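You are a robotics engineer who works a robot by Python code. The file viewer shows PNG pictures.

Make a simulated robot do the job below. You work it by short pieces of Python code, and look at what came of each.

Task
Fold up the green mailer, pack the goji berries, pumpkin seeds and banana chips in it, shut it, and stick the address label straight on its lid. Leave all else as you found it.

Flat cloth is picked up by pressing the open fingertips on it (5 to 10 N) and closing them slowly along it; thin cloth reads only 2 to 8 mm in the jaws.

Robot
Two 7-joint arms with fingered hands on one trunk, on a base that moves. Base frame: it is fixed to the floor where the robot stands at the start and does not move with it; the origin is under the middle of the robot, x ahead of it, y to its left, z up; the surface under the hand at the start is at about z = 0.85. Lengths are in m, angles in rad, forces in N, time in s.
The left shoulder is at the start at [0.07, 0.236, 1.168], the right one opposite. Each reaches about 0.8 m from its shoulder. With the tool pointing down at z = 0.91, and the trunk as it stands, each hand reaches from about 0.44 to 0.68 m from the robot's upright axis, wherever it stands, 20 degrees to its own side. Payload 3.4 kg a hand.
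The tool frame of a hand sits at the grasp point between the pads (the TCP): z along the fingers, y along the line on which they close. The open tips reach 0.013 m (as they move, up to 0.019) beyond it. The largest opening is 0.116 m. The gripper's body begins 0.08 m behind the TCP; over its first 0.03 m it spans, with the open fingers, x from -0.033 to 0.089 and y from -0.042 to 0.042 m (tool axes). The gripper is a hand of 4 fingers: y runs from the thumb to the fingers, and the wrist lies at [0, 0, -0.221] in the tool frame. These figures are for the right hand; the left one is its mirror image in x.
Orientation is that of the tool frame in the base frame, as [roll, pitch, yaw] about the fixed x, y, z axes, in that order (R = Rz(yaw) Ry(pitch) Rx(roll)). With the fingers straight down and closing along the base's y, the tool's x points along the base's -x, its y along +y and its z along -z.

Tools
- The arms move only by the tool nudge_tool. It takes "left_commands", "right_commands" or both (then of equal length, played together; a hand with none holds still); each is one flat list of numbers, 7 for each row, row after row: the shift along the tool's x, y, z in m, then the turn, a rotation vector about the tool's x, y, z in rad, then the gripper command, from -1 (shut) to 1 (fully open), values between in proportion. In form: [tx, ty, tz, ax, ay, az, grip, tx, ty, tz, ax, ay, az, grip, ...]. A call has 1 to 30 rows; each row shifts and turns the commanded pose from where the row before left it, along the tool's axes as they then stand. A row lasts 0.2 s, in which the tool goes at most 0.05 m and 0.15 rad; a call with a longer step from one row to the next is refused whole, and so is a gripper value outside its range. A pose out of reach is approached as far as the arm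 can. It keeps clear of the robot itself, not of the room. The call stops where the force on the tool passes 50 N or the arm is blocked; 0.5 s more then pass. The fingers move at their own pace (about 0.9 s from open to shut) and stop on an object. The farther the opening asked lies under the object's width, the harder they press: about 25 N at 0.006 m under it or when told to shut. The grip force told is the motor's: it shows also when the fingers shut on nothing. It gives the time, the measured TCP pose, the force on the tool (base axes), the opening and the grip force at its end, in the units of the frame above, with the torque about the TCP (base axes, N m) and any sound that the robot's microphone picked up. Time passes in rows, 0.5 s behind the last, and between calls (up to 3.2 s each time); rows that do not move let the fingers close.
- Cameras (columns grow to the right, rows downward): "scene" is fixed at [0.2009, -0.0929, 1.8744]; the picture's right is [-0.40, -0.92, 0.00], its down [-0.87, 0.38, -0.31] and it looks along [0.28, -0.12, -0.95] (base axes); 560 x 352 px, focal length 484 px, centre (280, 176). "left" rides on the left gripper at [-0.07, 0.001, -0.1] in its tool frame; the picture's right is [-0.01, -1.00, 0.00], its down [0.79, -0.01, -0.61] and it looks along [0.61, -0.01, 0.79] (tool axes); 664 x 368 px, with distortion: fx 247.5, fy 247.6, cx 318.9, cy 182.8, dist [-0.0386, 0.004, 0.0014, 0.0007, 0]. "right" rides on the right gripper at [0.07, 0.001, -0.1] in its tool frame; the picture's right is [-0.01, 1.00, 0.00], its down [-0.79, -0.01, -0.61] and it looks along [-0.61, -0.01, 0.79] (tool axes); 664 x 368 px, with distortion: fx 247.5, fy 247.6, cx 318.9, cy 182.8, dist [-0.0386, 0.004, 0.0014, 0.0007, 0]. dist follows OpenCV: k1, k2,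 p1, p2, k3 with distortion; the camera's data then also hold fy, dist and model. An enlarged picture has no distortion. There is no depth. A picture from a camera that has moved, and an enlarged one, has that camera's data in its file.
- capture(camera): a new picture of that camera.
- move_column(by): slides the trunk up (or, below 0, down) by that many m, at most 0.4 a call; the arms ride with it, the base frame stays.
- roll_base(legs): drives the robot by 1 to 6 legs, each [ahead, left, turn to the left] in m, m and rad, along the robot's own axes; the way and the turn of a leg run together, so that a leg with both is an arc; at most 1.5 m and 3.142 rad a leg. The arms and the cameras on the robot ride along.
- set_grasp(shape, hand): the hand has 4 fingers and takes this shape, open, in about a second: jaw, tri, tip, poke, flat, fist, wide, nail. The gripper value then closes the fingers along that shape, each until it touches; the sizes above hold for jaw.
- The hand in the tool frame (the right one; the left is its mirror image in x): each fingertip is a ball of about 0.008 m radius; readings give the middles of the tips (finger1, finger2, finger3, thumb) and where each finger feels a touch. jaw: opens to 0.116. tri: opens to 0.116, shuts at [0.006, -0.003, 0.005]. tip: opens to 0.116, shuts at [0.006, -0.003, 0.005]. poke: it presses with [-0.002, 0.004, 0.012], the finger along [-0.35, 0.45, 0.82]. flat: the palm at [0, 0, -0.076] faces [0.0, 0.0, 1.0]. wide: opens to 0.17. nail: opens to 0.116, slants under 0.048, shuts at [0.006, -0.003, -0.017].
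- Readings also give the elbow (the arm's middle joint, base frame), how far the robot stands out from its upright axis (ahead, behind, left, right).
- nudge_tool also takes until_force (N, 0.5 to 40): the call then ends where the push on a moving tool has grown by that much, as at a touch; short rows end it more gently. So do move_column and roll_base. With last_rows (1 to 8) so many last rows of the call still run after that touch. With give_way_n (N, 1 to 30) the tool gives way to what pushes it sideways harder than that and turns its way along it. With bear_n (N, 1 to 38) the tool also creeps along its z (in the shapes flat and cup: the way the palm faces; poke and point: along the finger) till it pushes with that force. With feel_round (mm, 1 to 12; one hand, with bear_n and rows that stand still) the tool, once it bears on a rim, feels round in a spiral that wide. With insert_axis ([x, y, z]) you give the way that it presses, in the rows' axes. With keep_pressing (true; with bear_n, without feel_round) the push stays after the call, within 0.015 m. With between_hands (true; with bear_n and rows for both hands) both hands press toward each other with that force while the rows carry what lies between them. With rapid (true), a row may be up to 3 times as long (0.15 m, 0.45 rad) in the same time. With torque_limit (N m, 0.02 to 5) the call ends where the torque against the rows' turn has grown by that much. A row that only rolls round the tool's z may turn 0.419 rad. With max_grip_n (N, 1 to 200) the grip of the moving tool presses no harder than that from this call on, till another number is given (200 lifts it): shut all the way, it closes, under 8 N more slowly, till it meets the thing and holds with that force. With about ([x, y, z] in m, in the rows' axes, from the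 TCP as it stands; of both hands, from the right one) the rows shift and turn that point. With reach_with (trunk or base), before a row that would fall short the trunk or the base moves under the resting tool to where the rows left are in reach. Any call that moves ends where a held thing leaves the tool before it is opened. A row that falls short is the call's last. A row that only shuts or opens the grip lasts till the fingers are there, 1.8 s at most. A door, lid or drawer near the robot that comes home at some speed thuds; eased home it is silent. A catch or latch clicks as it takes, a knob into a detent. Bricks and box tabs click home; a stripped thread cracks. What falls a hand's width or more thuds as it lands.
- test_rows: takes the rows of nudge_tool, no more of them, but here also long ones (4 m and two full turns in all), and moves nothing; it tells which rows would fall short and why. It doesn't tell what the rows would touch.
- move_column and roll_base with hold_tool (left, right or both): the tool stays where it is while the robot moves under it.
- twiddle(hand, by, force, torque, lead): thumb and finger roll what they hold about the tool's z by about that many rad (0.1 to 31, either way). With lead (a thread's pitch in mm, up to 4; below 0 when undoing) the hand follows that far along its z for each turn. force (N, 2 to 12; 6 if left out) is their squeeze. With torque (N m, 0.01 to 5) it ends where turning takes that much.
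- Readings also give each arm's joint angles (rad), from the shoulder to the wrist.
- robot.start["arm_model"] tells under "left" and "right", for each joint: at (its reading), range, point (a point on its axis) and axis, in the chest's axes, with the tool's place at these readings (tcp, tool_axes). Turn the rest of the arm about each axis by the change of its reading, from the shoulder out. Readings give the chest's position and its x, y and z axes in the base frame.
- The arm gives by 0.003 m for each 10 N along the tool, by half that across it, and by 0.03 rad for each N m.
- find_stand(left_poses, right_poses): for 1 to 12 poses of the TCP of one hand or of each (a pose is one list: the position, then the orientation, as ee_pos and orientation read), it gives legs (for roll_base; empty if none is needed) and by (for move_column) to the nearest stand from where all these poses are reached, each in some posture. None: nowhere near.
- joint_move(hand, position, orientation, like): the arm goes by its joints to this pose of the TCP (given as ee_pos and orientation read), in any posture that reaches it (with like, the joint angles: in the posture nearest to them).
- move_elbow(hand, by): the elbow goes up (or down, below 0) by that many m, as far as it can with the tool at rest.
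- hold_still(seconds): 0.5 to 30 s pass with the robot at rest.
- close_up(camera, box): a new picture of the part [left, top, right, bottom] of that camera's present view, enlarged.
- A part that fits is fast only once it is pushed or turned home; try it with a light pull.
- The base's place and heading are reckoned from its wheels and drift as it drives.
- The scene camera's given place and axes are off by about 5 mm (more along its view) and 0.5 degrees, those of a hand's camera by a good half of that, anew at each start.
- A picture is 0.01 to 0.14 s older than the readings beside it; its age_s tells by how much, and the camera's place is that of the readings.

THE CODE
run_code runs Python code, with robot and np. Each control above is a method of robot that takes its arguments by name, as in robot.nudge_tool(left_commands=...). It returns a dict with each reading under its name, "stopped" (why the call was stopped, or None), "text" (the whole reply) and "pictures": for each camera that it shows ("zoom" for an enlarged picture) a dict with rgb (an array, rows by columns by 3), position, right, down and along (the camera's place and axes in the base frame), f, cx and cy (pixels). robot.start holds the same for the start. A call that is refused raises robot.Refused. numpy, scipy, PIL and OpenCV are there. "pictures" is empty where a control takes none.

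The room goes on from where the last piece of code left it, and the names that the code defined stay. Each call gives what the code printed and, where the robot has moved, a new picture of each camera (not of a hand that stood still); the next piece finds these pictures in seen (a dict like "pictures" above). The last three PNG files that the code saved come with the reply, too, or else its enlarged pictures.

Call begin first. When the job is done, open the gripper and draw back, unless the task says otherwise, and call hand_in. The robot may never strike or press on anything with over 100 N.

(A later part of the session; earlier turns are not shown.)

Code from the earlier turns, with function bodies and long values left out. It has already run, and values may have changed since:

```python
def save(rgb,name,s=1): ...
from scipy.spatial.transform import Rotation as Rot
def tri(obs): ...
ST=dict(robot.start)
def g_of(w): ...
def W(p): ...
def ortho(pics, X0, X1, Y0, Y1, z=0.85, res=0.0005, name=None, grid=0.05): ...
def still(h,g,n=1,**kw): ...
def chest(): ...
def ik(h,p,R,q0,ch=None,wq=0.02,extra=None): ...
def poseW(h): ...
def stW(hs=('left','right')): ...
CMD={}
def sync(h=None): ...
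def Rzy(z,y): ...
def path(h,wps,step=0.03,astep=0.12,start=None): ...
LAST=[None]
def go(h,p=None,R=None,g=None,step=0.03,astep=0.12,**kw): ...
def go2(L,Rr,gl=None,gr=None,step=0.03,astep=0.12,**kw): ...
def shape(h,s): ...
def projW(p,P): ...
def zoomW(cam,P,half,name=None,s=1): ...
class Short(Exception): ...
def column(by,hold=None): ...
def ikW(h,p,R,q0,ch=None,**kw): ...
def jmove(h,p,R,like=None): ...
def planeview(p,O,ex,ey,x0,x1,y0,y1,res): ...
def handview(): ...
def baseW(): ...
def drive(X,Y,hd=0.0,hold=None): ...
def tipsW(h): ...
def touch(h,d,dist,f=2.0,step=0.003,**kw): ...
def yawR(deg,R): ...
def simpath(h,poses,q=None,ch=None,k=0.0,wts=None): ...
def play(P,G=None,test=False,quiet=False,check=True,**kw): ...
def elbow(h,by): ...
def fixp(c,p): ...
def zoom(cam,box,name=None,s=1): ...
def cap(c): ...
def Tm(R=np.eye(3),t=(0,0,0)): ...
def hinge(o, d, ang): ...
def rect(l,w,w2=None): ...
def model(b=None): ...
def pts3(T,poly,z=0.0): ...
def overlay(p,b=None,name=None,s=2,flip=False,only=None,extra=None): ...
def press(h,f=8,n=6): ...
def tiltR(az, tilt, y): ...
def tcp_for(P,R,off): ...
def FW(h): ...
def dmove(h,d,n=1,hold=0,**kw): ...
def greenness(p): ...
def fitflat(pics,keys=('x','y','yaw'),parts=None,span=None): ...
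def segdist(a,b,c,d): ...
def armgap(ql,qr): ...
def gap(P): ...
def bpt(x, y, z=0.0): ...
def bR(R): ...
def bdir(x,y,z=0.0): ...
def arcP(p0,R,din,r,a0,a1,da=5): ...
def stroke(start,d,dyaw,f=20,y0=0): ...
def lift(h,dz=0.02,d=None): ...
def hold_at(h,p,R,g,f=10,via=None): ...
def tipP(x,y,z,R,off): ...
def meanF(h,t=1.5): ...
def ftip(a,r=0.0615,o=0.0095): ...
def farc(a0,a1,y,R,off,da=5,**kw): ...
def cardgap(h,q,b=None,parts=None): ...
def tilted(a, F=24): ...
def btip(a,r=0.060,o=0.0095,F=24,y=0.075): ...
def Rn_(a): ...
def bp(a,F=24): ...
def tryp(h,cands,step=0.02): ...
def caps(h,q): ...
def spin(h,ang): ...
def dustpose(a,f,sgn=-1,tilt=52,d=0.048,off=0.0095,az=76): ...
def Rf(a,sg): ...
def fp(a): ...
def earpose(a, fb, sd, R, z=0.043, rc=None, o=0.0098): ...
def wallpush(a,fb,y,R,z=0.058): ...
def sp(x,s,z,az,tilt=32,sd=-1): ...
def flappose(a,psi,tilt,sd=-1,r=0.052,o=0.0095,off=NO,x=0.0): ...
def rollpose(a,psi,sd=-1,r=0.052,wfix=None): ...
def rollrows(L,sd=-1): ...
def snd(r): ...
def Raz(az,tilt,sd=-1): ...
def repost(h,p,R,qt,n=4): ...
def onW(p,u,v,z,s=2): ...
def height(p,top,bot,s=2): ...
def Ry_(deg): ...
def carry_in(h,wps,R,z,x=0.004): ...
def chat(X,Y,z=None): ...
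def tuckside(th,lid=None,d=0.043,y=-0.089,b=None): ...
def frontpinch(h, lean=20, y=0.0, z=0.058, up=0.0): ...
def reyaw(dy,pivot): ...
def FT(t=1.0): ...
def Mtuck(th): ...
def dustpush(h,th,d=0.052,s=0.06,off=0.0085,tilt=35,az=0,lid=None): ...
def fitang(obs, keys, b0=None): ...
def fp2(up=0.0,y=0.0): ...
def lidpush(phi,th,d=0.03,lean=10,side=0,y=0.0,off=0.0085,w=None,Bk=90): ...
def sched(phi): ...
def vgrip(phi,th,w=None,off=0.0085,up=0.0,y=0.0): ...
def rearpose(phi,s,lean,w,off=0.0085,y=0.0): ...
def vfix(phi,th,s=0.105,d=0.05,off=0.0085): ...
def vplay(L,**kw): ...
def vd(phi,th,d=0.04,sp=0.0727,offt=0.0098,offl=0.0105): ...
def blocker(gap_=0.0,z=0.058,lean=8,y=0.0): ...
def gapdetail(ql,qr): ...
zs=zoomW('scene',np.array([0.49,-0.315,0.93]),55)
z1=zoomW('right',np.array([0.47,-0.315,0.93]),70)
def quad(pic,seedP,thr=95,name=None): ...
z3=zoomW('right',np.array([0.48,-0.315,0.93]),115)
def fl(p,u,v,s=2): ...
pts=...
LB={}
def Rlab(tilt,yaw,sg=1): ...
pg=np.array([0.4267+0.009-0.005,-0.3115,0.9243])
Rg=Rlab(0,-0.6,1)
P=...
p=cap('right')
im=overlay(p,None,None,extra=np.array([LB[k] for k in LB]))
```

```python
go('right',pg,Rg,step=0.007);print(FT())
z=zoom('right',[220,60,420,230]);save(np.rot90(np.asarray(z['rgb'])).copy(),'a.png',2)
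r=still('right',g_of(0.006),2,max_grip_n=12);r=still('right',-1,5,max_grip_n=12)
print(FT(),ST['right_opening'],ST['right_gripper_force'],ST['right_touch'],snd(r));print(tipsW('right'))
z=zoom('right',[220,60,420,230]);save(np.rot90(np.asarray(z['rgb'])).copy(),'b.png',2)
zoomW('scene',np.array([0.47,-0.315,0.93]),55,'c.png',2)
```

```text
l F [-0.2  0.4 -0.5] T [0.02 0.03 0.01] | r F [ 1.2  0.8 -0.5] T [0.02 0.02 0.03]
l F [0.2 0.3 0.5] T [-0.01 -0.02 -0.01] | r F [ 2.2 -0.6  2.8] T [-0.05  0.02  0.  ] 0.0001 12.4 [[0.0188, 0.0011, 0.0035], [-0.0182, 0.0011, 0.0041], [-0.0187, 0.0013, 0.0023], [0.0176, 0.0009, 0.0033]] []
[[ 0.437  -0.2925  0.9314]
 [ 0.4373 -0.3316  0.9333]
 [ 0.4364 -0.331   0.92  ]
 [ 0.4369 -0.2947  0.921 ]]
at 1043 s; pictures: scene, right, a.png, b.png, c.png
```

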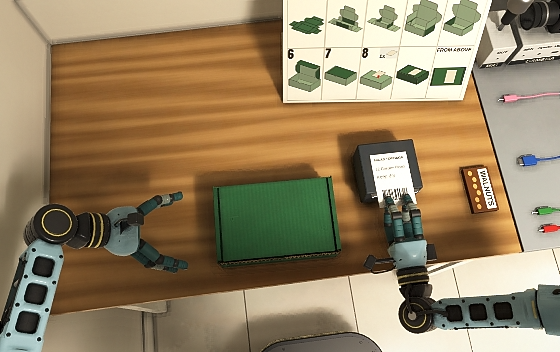

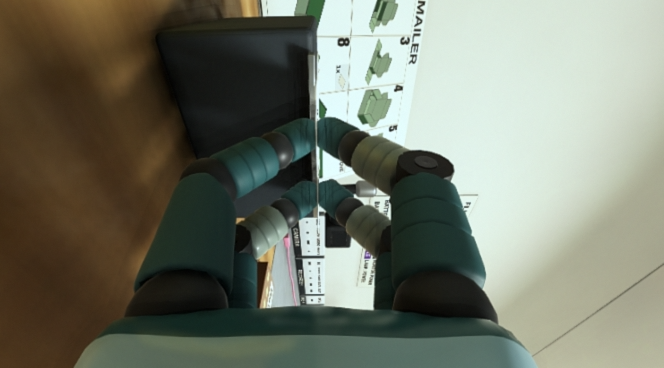

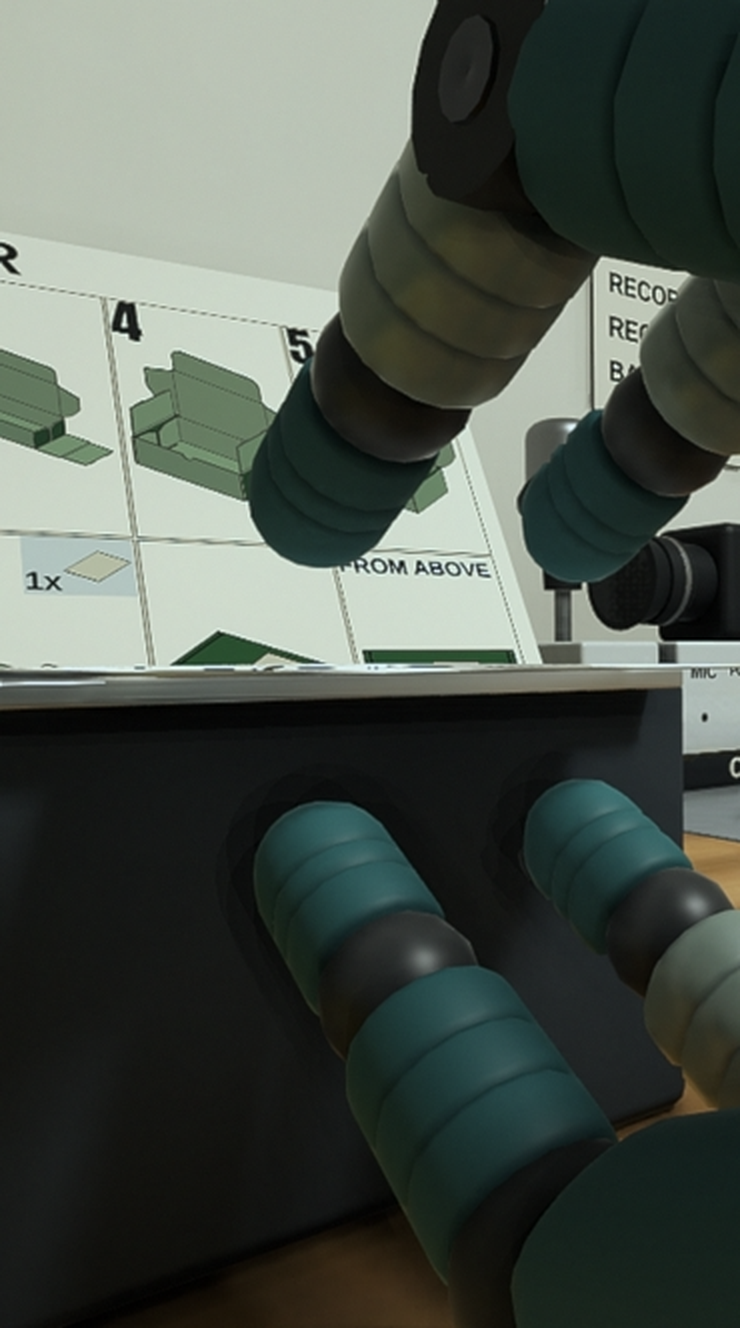

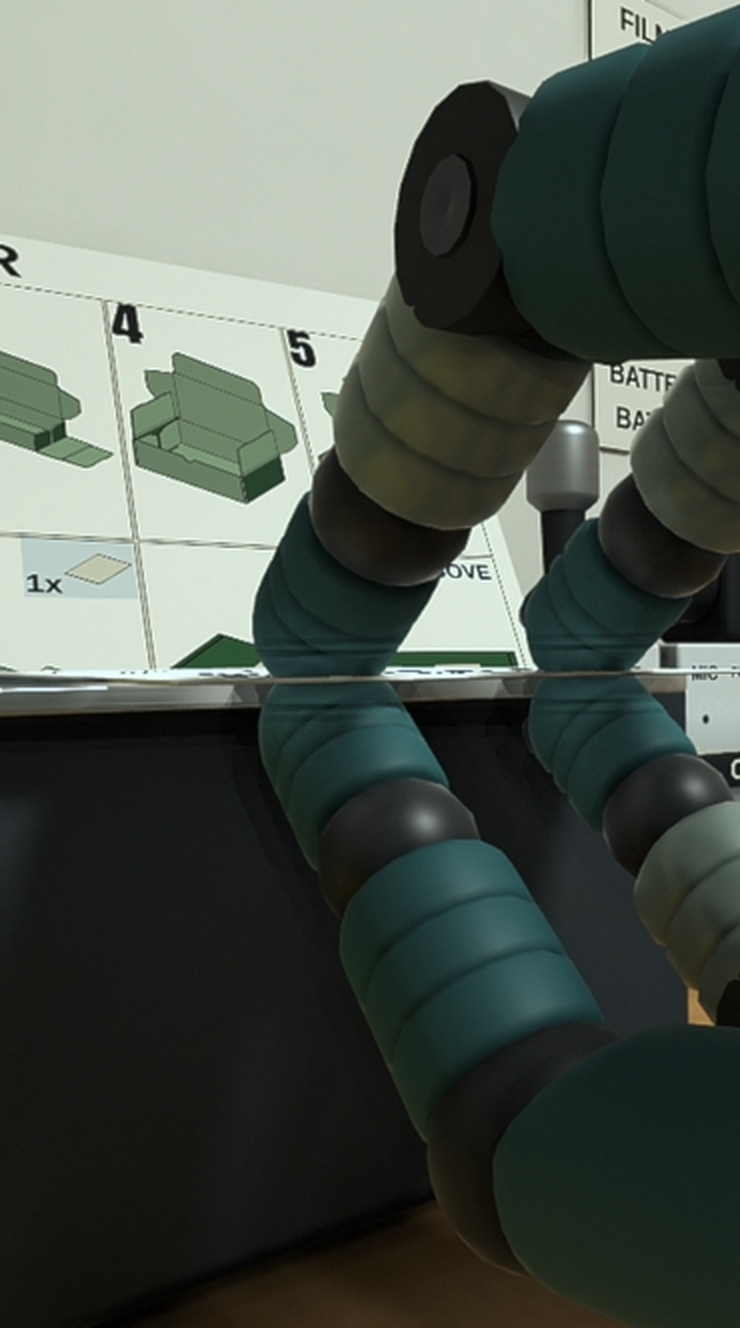

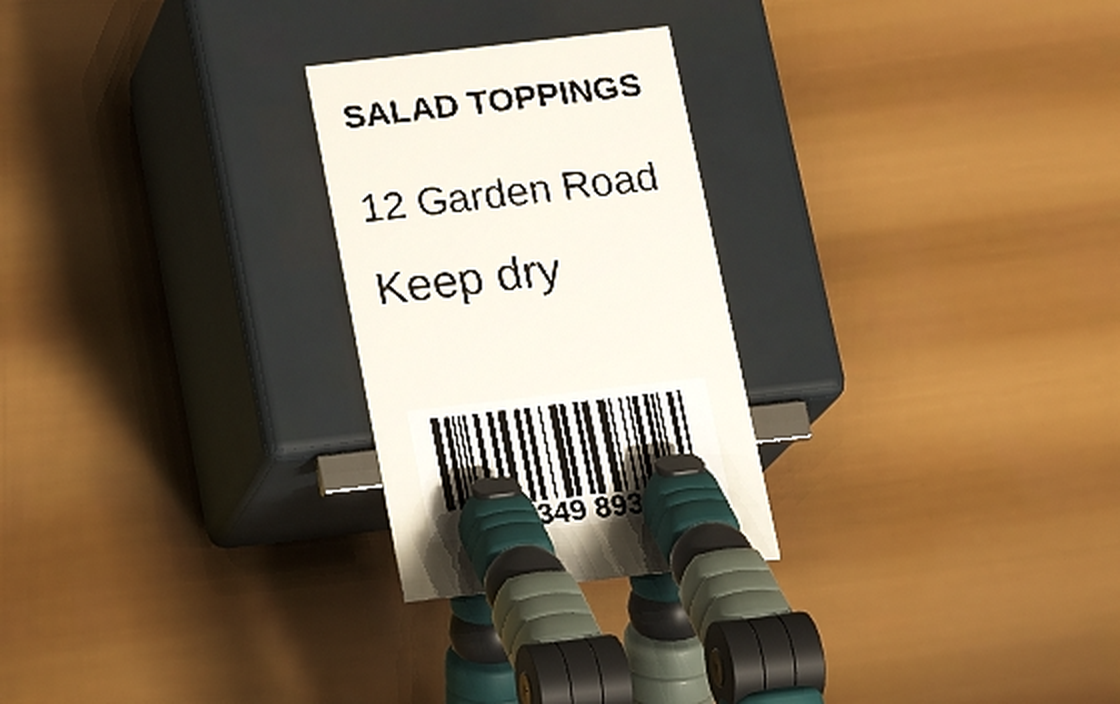

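```python
piv=np.array([0.540,-0.3128,0.925]);p0_,R0_=CMD['right']
def peel(a,up=0.0):
    Rr_=Rot.from_rotvec(np.radians(a)*np.array([np.sin(np.radians(0.6)),np.cos(np.radians(0.6)),0])).as_matrix()
    return (piv+Rr_@(p0_-piv)+np.array([0,0,up]),Rr_@R0_)
print(peel(5)[0],peel(5)[1][:,2])
for A in ((0.7,1.4,2),(3,4,5)):
    r=play({'right':[peel(a) for a in A]});s_=snd(r);F=meanF('right',1.0);print(A[-1],np.round(F,1),np.round(W(ST['right_torque']),2),s_)
    if np.linalg.norm(F)>8: break
z=zoom('right',[200,0,440,230]);save(np.rot90(np.asarray(z['rgb'])).copy(),'b.png',2)
zoomW('scene',np.array([0.48,-0.315,0.93]),55,'c.png',2)
```

```text
[ 0.4311 -0.3115  0.9338] [ 0.9961 -0.0104 -0.0872]
2 [-0.5  1.2  0. ] [ 0.01  0.   -0.01] []
5 [-0.2  0.6  1.2] [-0.01 -0.03 -0.01] []
at 1047 s; pictures: scene, right, b.png, c.png
```

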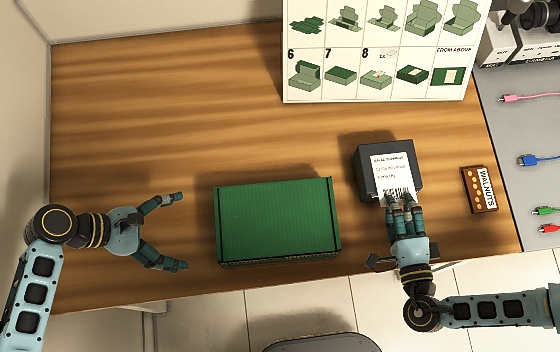

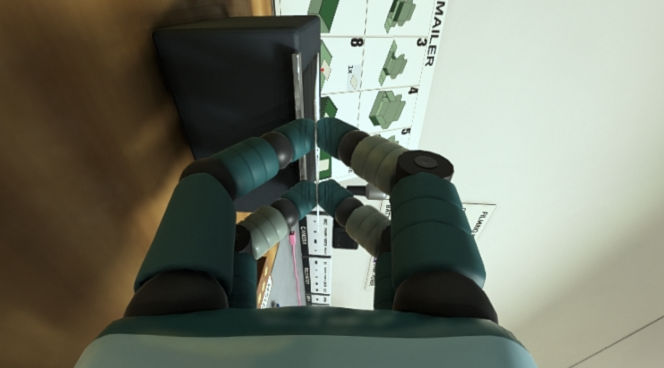

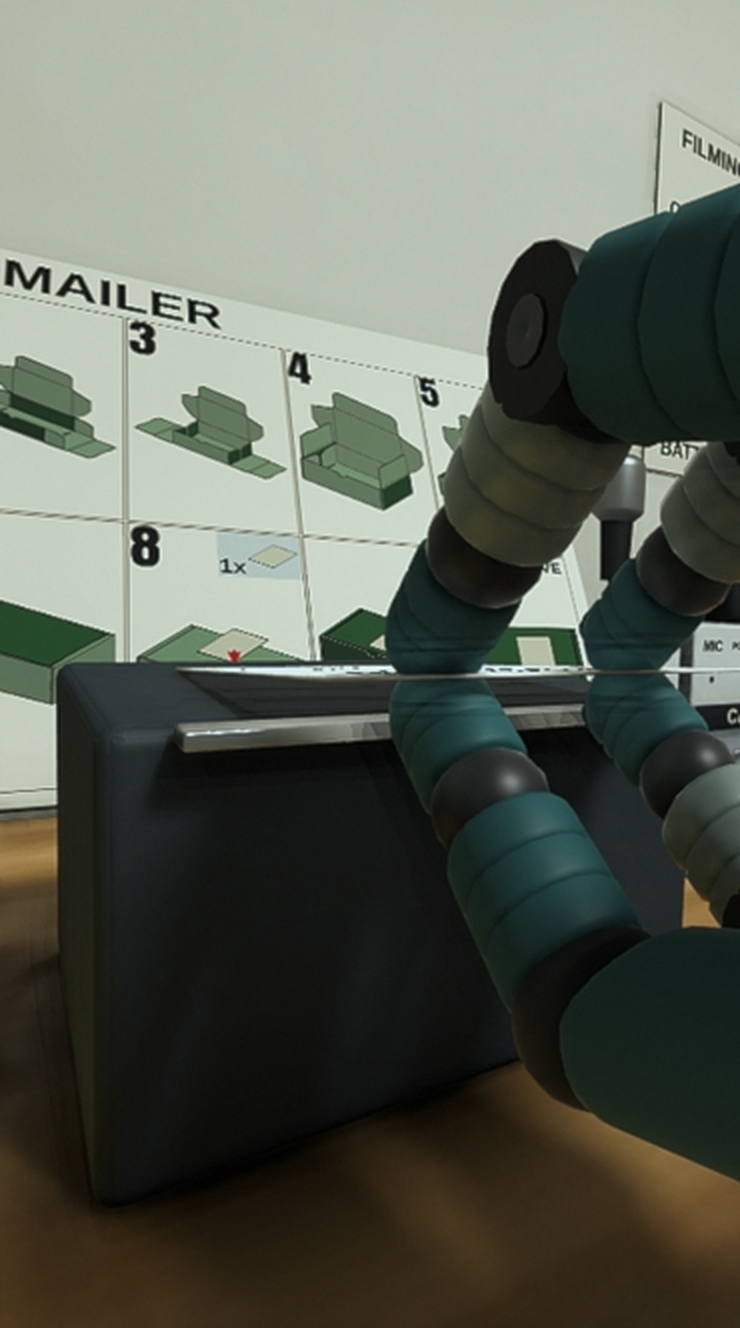

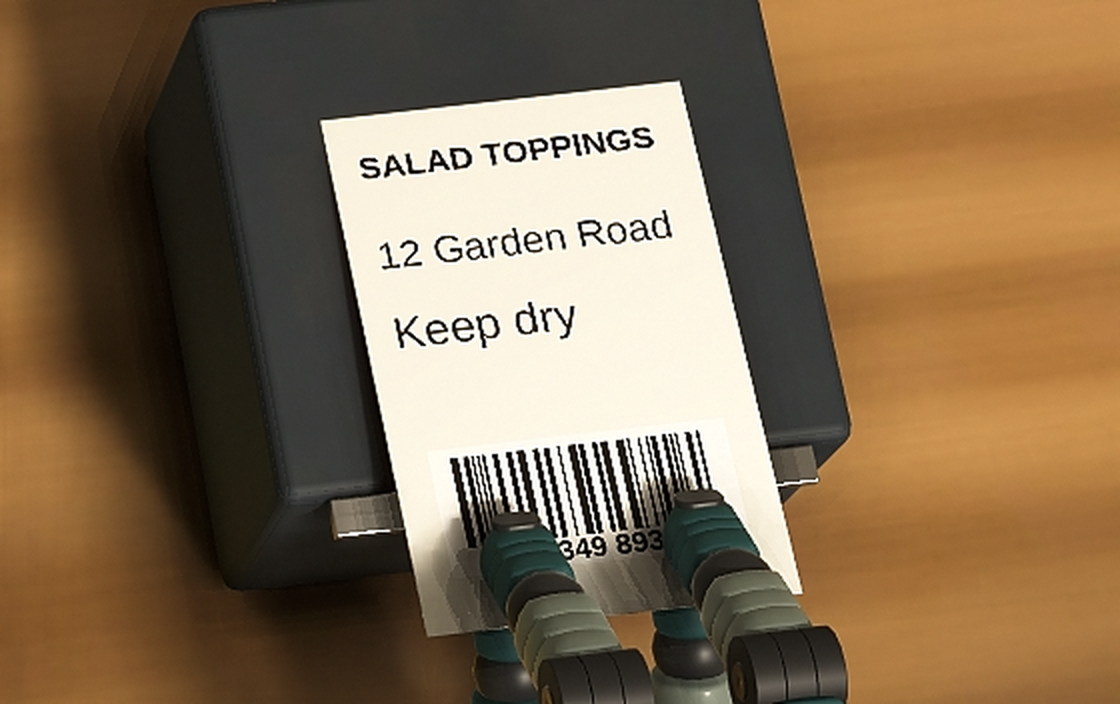

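```python
r=play({'right':[peel(a) for a in (7,9,11)]+[peel(12,u) for u in (0.002,0.005,0.009,0.014,0.02,0.028,0.036,0.045)]});print(snd(r),FT(),ST['right_touch'])
z=zoom('right',[200,0,440,230]);save(np.rot90(np.asarray(z['rgb'])).copy(),'b.png',2)
zoomW('scene',np.array([0.48,-0.315,0.98]),55,'c.png',2);stW(['right'])
```

```text
[] l F [-0.3 -0.7  0.1] T [0.   0.   0.01] | r F [-0.8  0.6  0.5] T [ 0.01 -0.01  0.  ] [[0.0181, 0.0014, 0.0033], [-0.0188, 0.0005, 0.0038], [-0.0185, 0.0014, 0.0035], [0.0183, 0.0003, 0.0028]]
  right p [ 0.4349 -0.3118  0.9926] y [ 0.22 -0.01  0.98] z [ 0.98 -0.01 -0.22] F [-0.8  0.6  0.5] op 0.001 elb [ 0.167 -0.585  1.17 ] q [ 0.8   0.9  -1.8   2.13 -0.74 -1.4   1.92]
at 1051 s; pictures: scene, right, b.png, c.png
```

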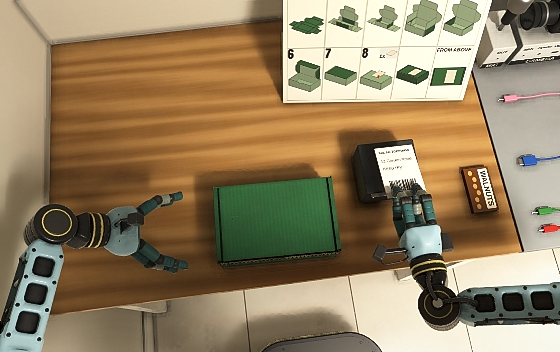

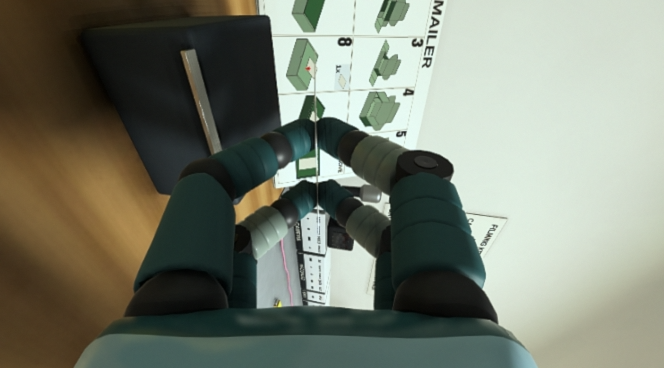

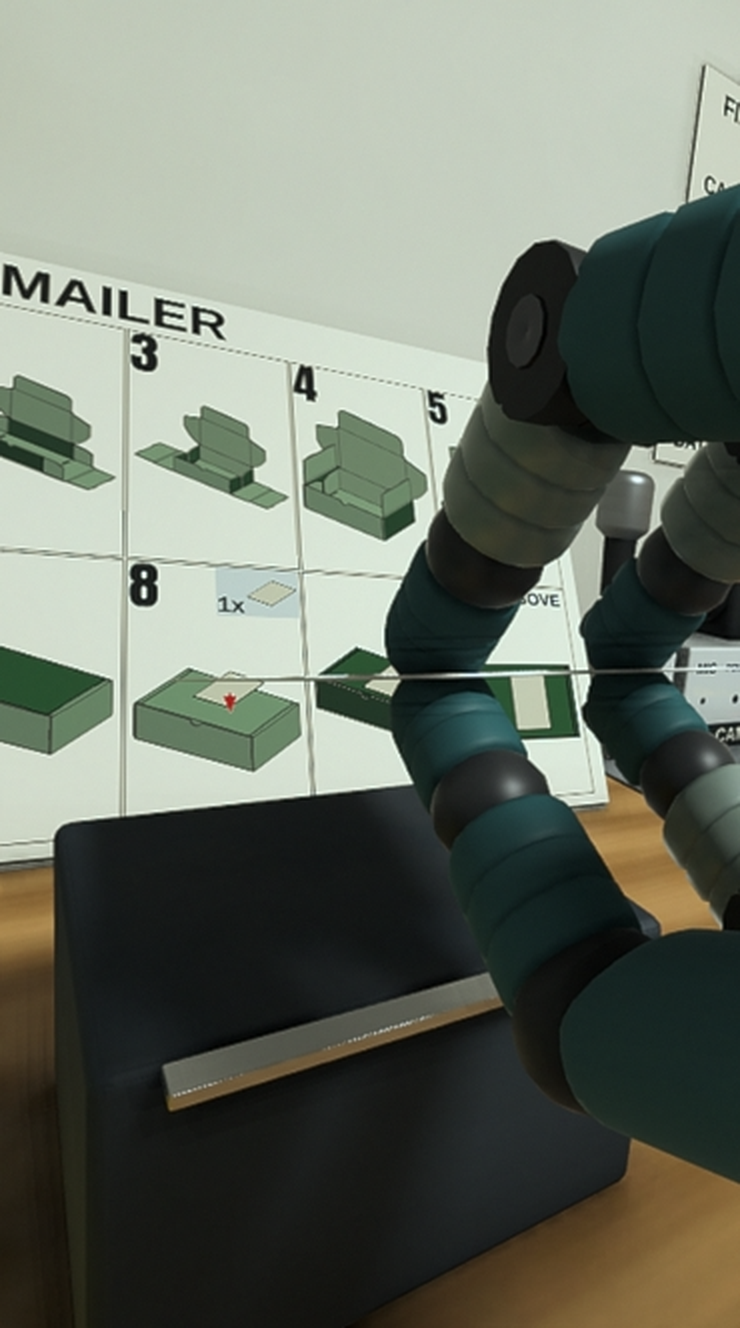

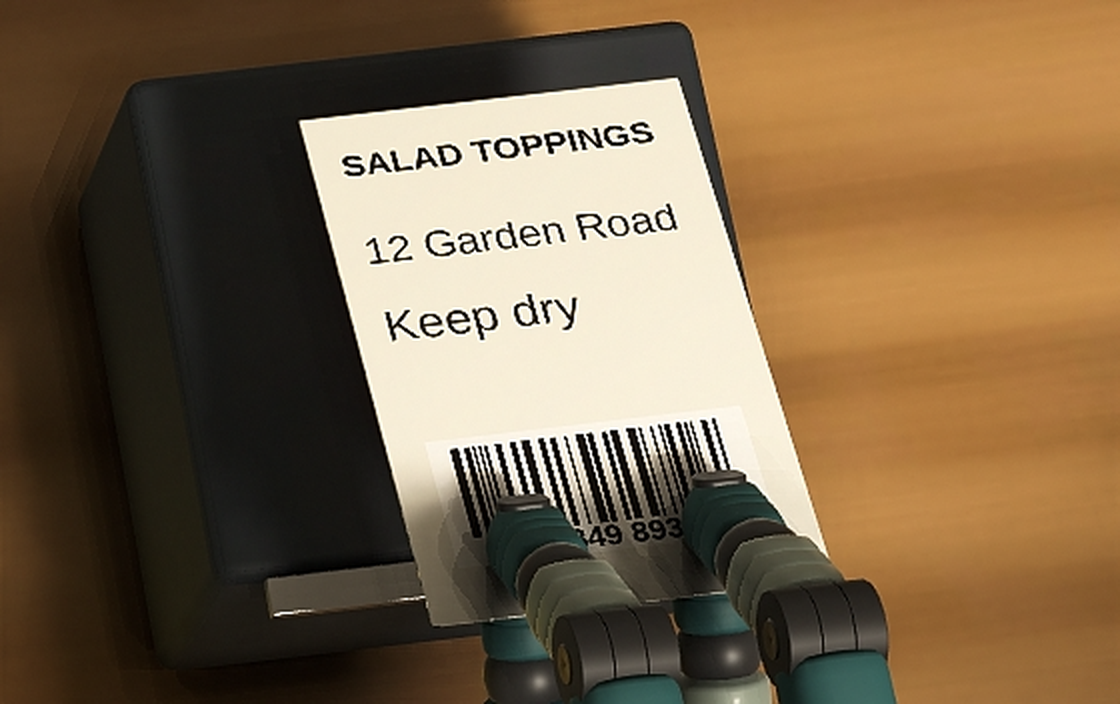

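```python
zs=zoomW('scene',bpt(0,0,0.077),78)
o=ortho([zs],0.33,0.53,-0.21,0.09,z=0.927,res=0.00025,name='a.png',grid=0.02)
print(o.shape)
```

```text
(800, 1200, 3)
at 1051 s; pictures: a.png
```

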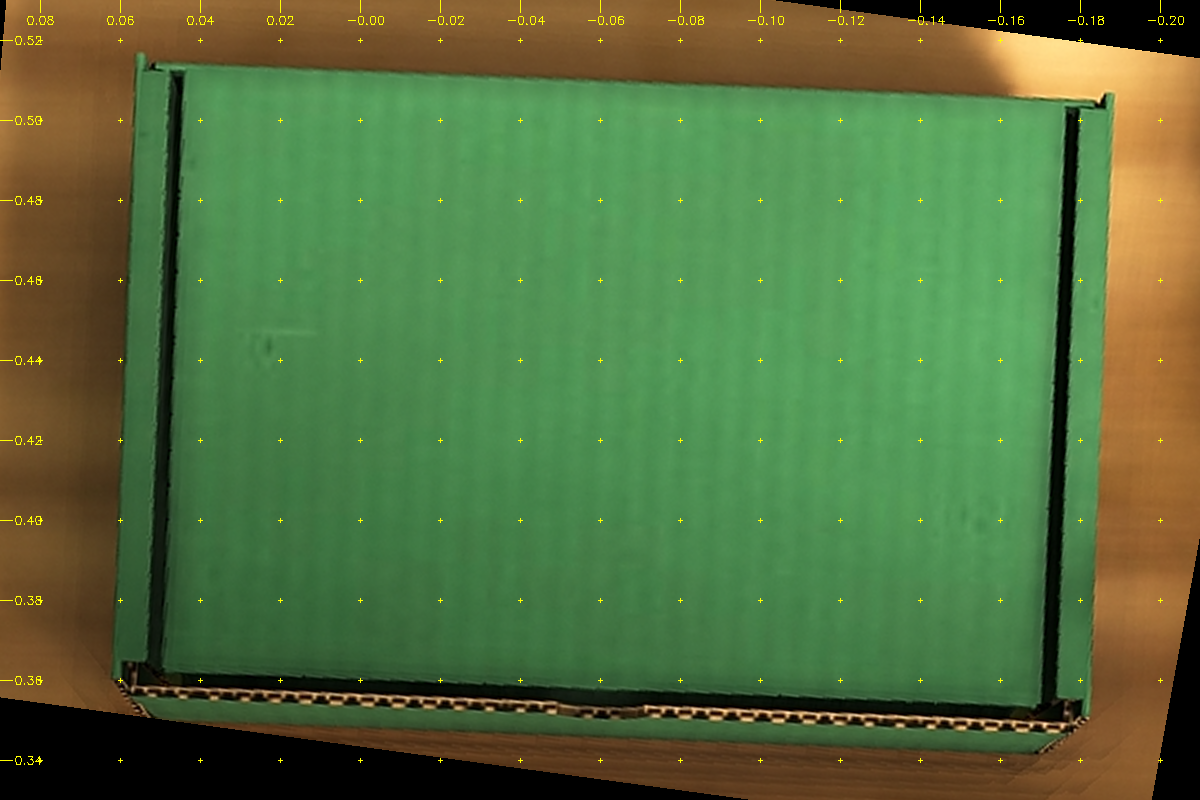

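```python
LY=-2.2;FAR=np.array([0.4910,-0.0863,0.9285])
def labpose(tau,up=0.0):
    R=Rlab(tau,LY,1);return (FAR+np.array([0,0,up])-R@np.array([0,0.001,0.108]),R)
P=path('right',[(CMD['right'][0]+np.array([-0.005,0.01,0.025]),Rlab(20,-1,1)),labpose(28,0.045),labpose(28,0.012)],0.015,0.06)
o=simpath('right',P,k=0.1);print(np.round(o[-1][0],2),'gap',gap({'right':P}))
if play({'right':P},test=True): play({'right':P})
stW(['right']);print(ST['right_touch'])
def labcorners(h='right'):
    p,R=poseW(h);return np.array([p+R@np.array([sx*0.0378,0.001,z]) for sx,z in((1,-0.005),(-1,-0.005),(-1,0.108),(1,0.108))])
zs=zoomW('scene',bpt(0,-0.02,0.09),60);overlay(zs,None,'a.png',only=[],extra=labcorners())
p=cap('right');save(np.rot90(np.asarray(p['rgb'])).copy(),'b.png',2)
```

```text
[ 0.53  0.08 -1.48  1.78 -0.54 -1.66  1.45] gap 0.143
test: every row is in reach
  right p [ 0.396  -0.0815  0.9905] y [ 0.47 -0.02  0.88] z [ 0.88 -0.04 -0.47] F [ 0.1  0.2 -0.4] op 0.0011 elb [ 0.225 -0.378  1.109] q [ 0.77  0.08 -1.68  1.78 -0.32 -1.76  1.65]
[[0.0186, 0.0014, 0.0046], [-0.0184, 0.0002, 0.0044], [-0.0186, 0.0005, 0.0045], [0.0181, -0.0004, 0.0027]]
at 1055 s; pictures: scene, right, a.png, b.png
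```

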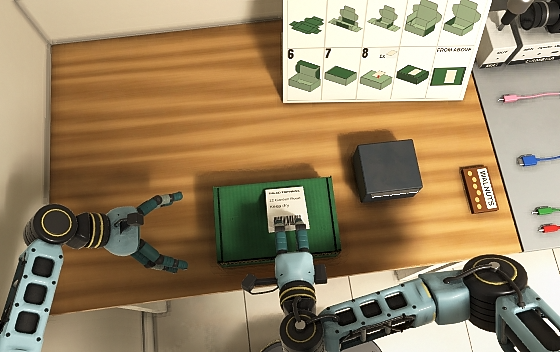

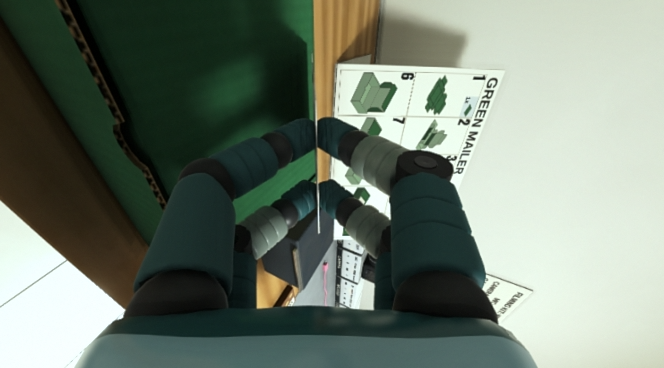

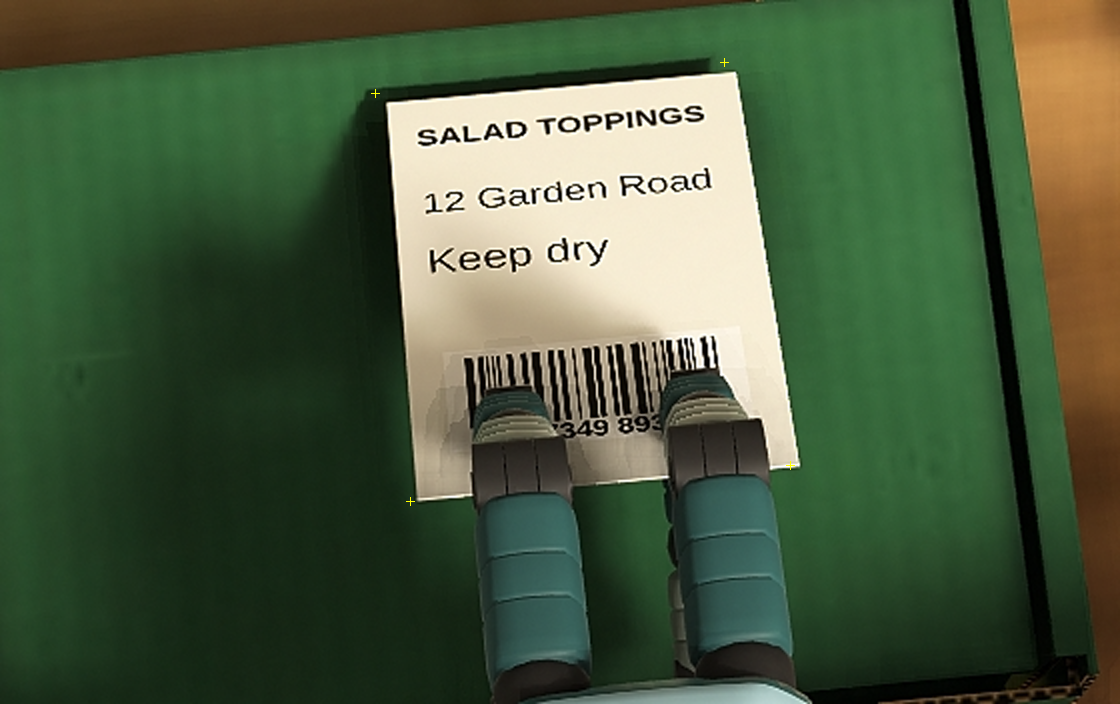

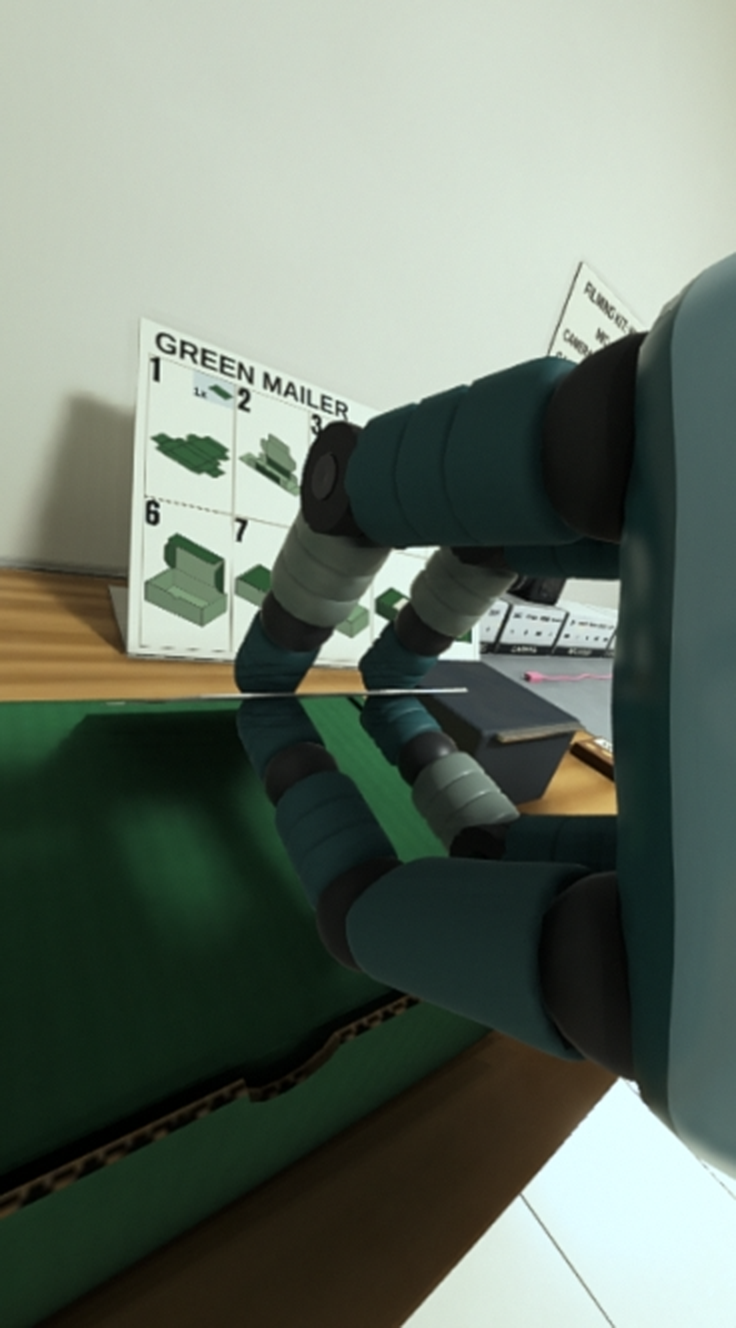

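```python
FAR=FAR+np.array([0.001,0,0])
def side(name):
    z=zoom('right',[230,0,400,250]);im=np.rot90(np.asarray(z['rgb'])).copy();save(im,name,2);return z
play({'right':[labpose(28,u) for u in (0.009,0.006,0.004)]});side('a.png')
play({'right':[labpose(28,u) for u in (0.0025,0.001,0.0)]});print(FT(),snd(LAST[0]));side('b.png')
zs=zoomW('scene',bpt(0,-0.02,0.09),60);overlay(zs,None,'c.png',only=[],extra=labcorners())
```

```text
l F [-0.6  0.8 -0.2] T [-0.02 -0.02  0.  ] | r F [-0.3 -0.1  0.1] T [-0.   -0.06 -0.03] []
at 1058 s; pictures: scene, right, a.png, b.png, c.png
```

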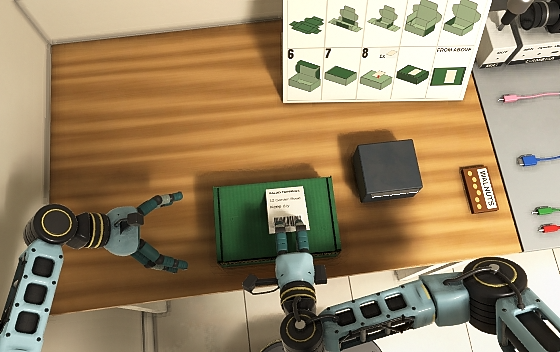

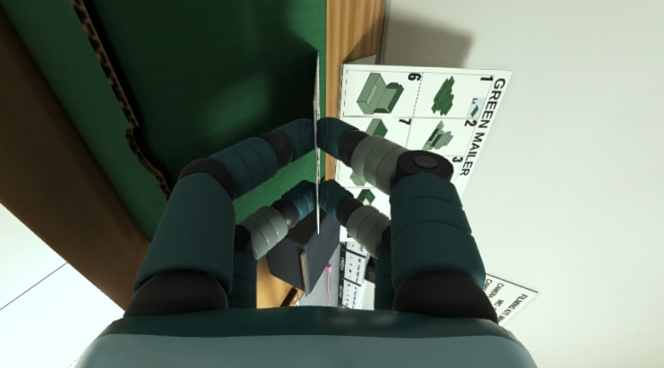

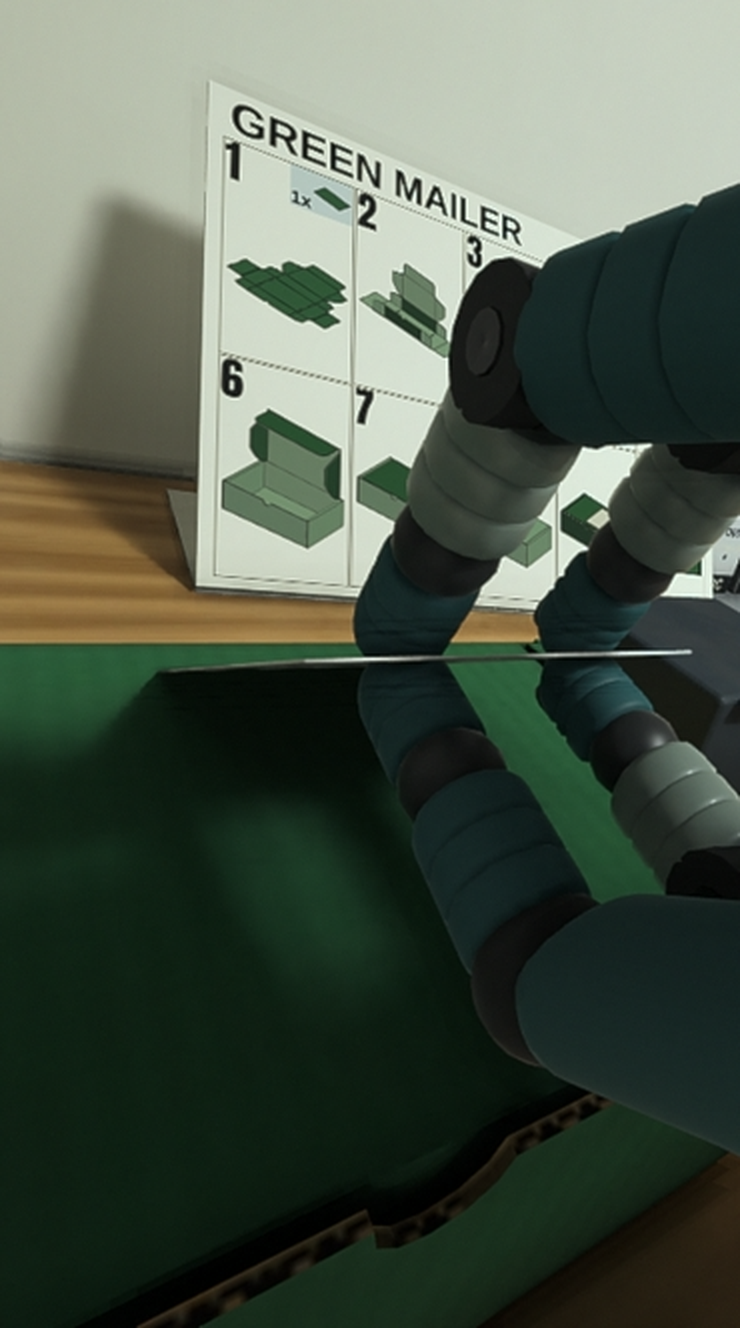

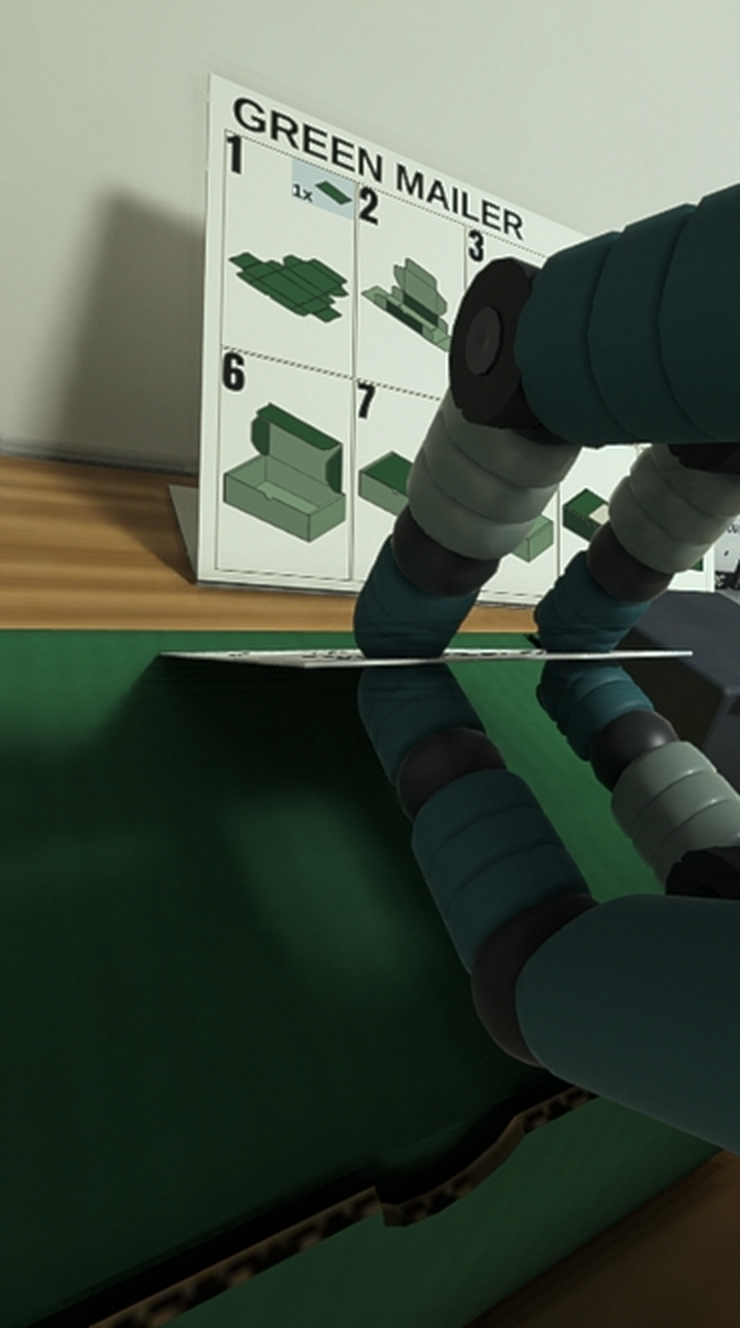

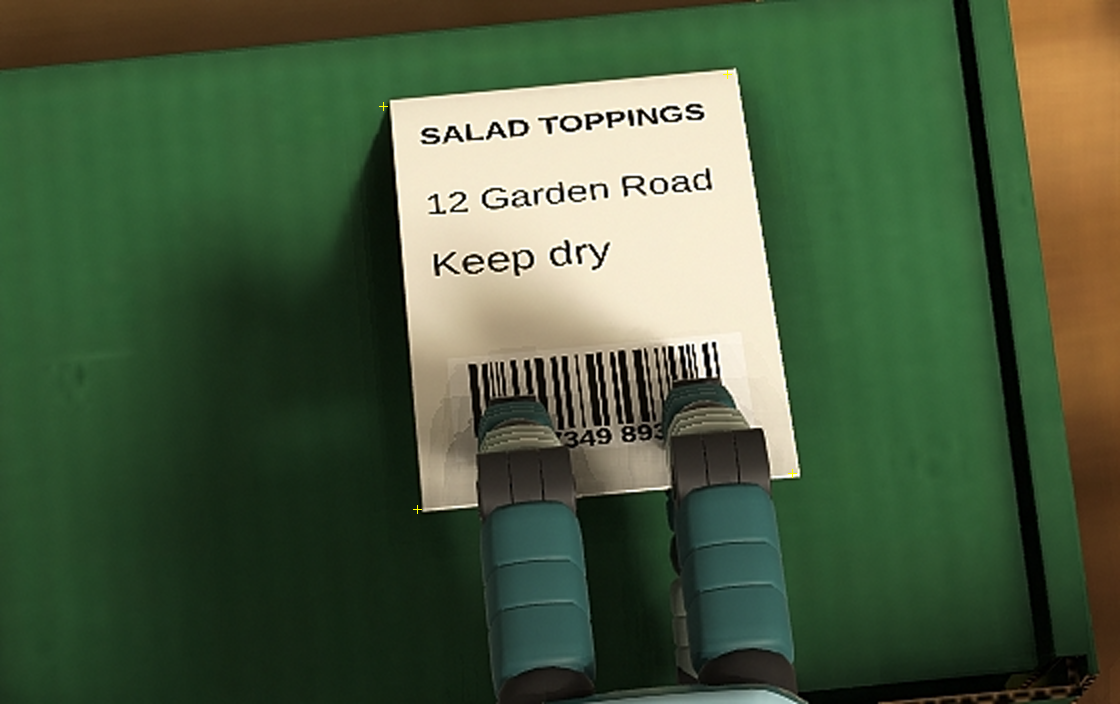

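```python
FARr=FAR+np.array([0.0015,0,0.002])
def cradle(al,tau,Lc,w,back=0.0):
    a=np.radians(al);u=yawR(LY,np.eye(3))@np.array([-np.cos(a),0,np.sin(a)]);n=yawR(LY,np.eye(3))@np.array([np.sin(a),0,np.cos(a)])
    C=FARr+u*Lc-n*0.0083+yawR(LY,np.eye(3))@np.array([-back,0,0]);R=Rlab(tau,LY,1)
    return (tcp_for(C,R,[0,-(w/2+0.008),0.005]),R)
print(np.round(cradle(26.5,28,0.103,-0.002)[0],4),np.round(CMD['right'][0],4))
WC=0.016
Pc=[cradle(a,t,L_,WC) for a,t,L_ in zip(np.linspace(25,10,12),np.linspace(29.5,50,12),np.linspace(0.103,0.1055,12))]
o=simpath('right',Pc,k=0.1);print(np.round(o[-1][0],2));play({'right':Pc},test=True)
r=still('right',g_of(WC),3);print(snd(r),ST['right_opening'],np.round(tipsW('right'),4));side('a.png')
zs=zoomW('scene',bpt(0,-0.02,0.09),60);save(zs['rgb'],'c.png',2)
```

```text
[ 0.3966 -0.0826  0.9776] [ 0.3962 -0.0826  0.9783]
[ 0.63  0.07 -1.37  1.73 -0.06 -1.66  1.39]
test: every row is in reach
[] 0.0173 [[ 0.4091 -0.0646  0.989 ]
 [ 0.4068 -0.1026  0.989 ]
 [ 0.3933 -0.1017  0.9606]
 [ 0.3941 -0.0651  0.9611]]
at 1060 s; pictures: scene, right, a.png, c.png
```

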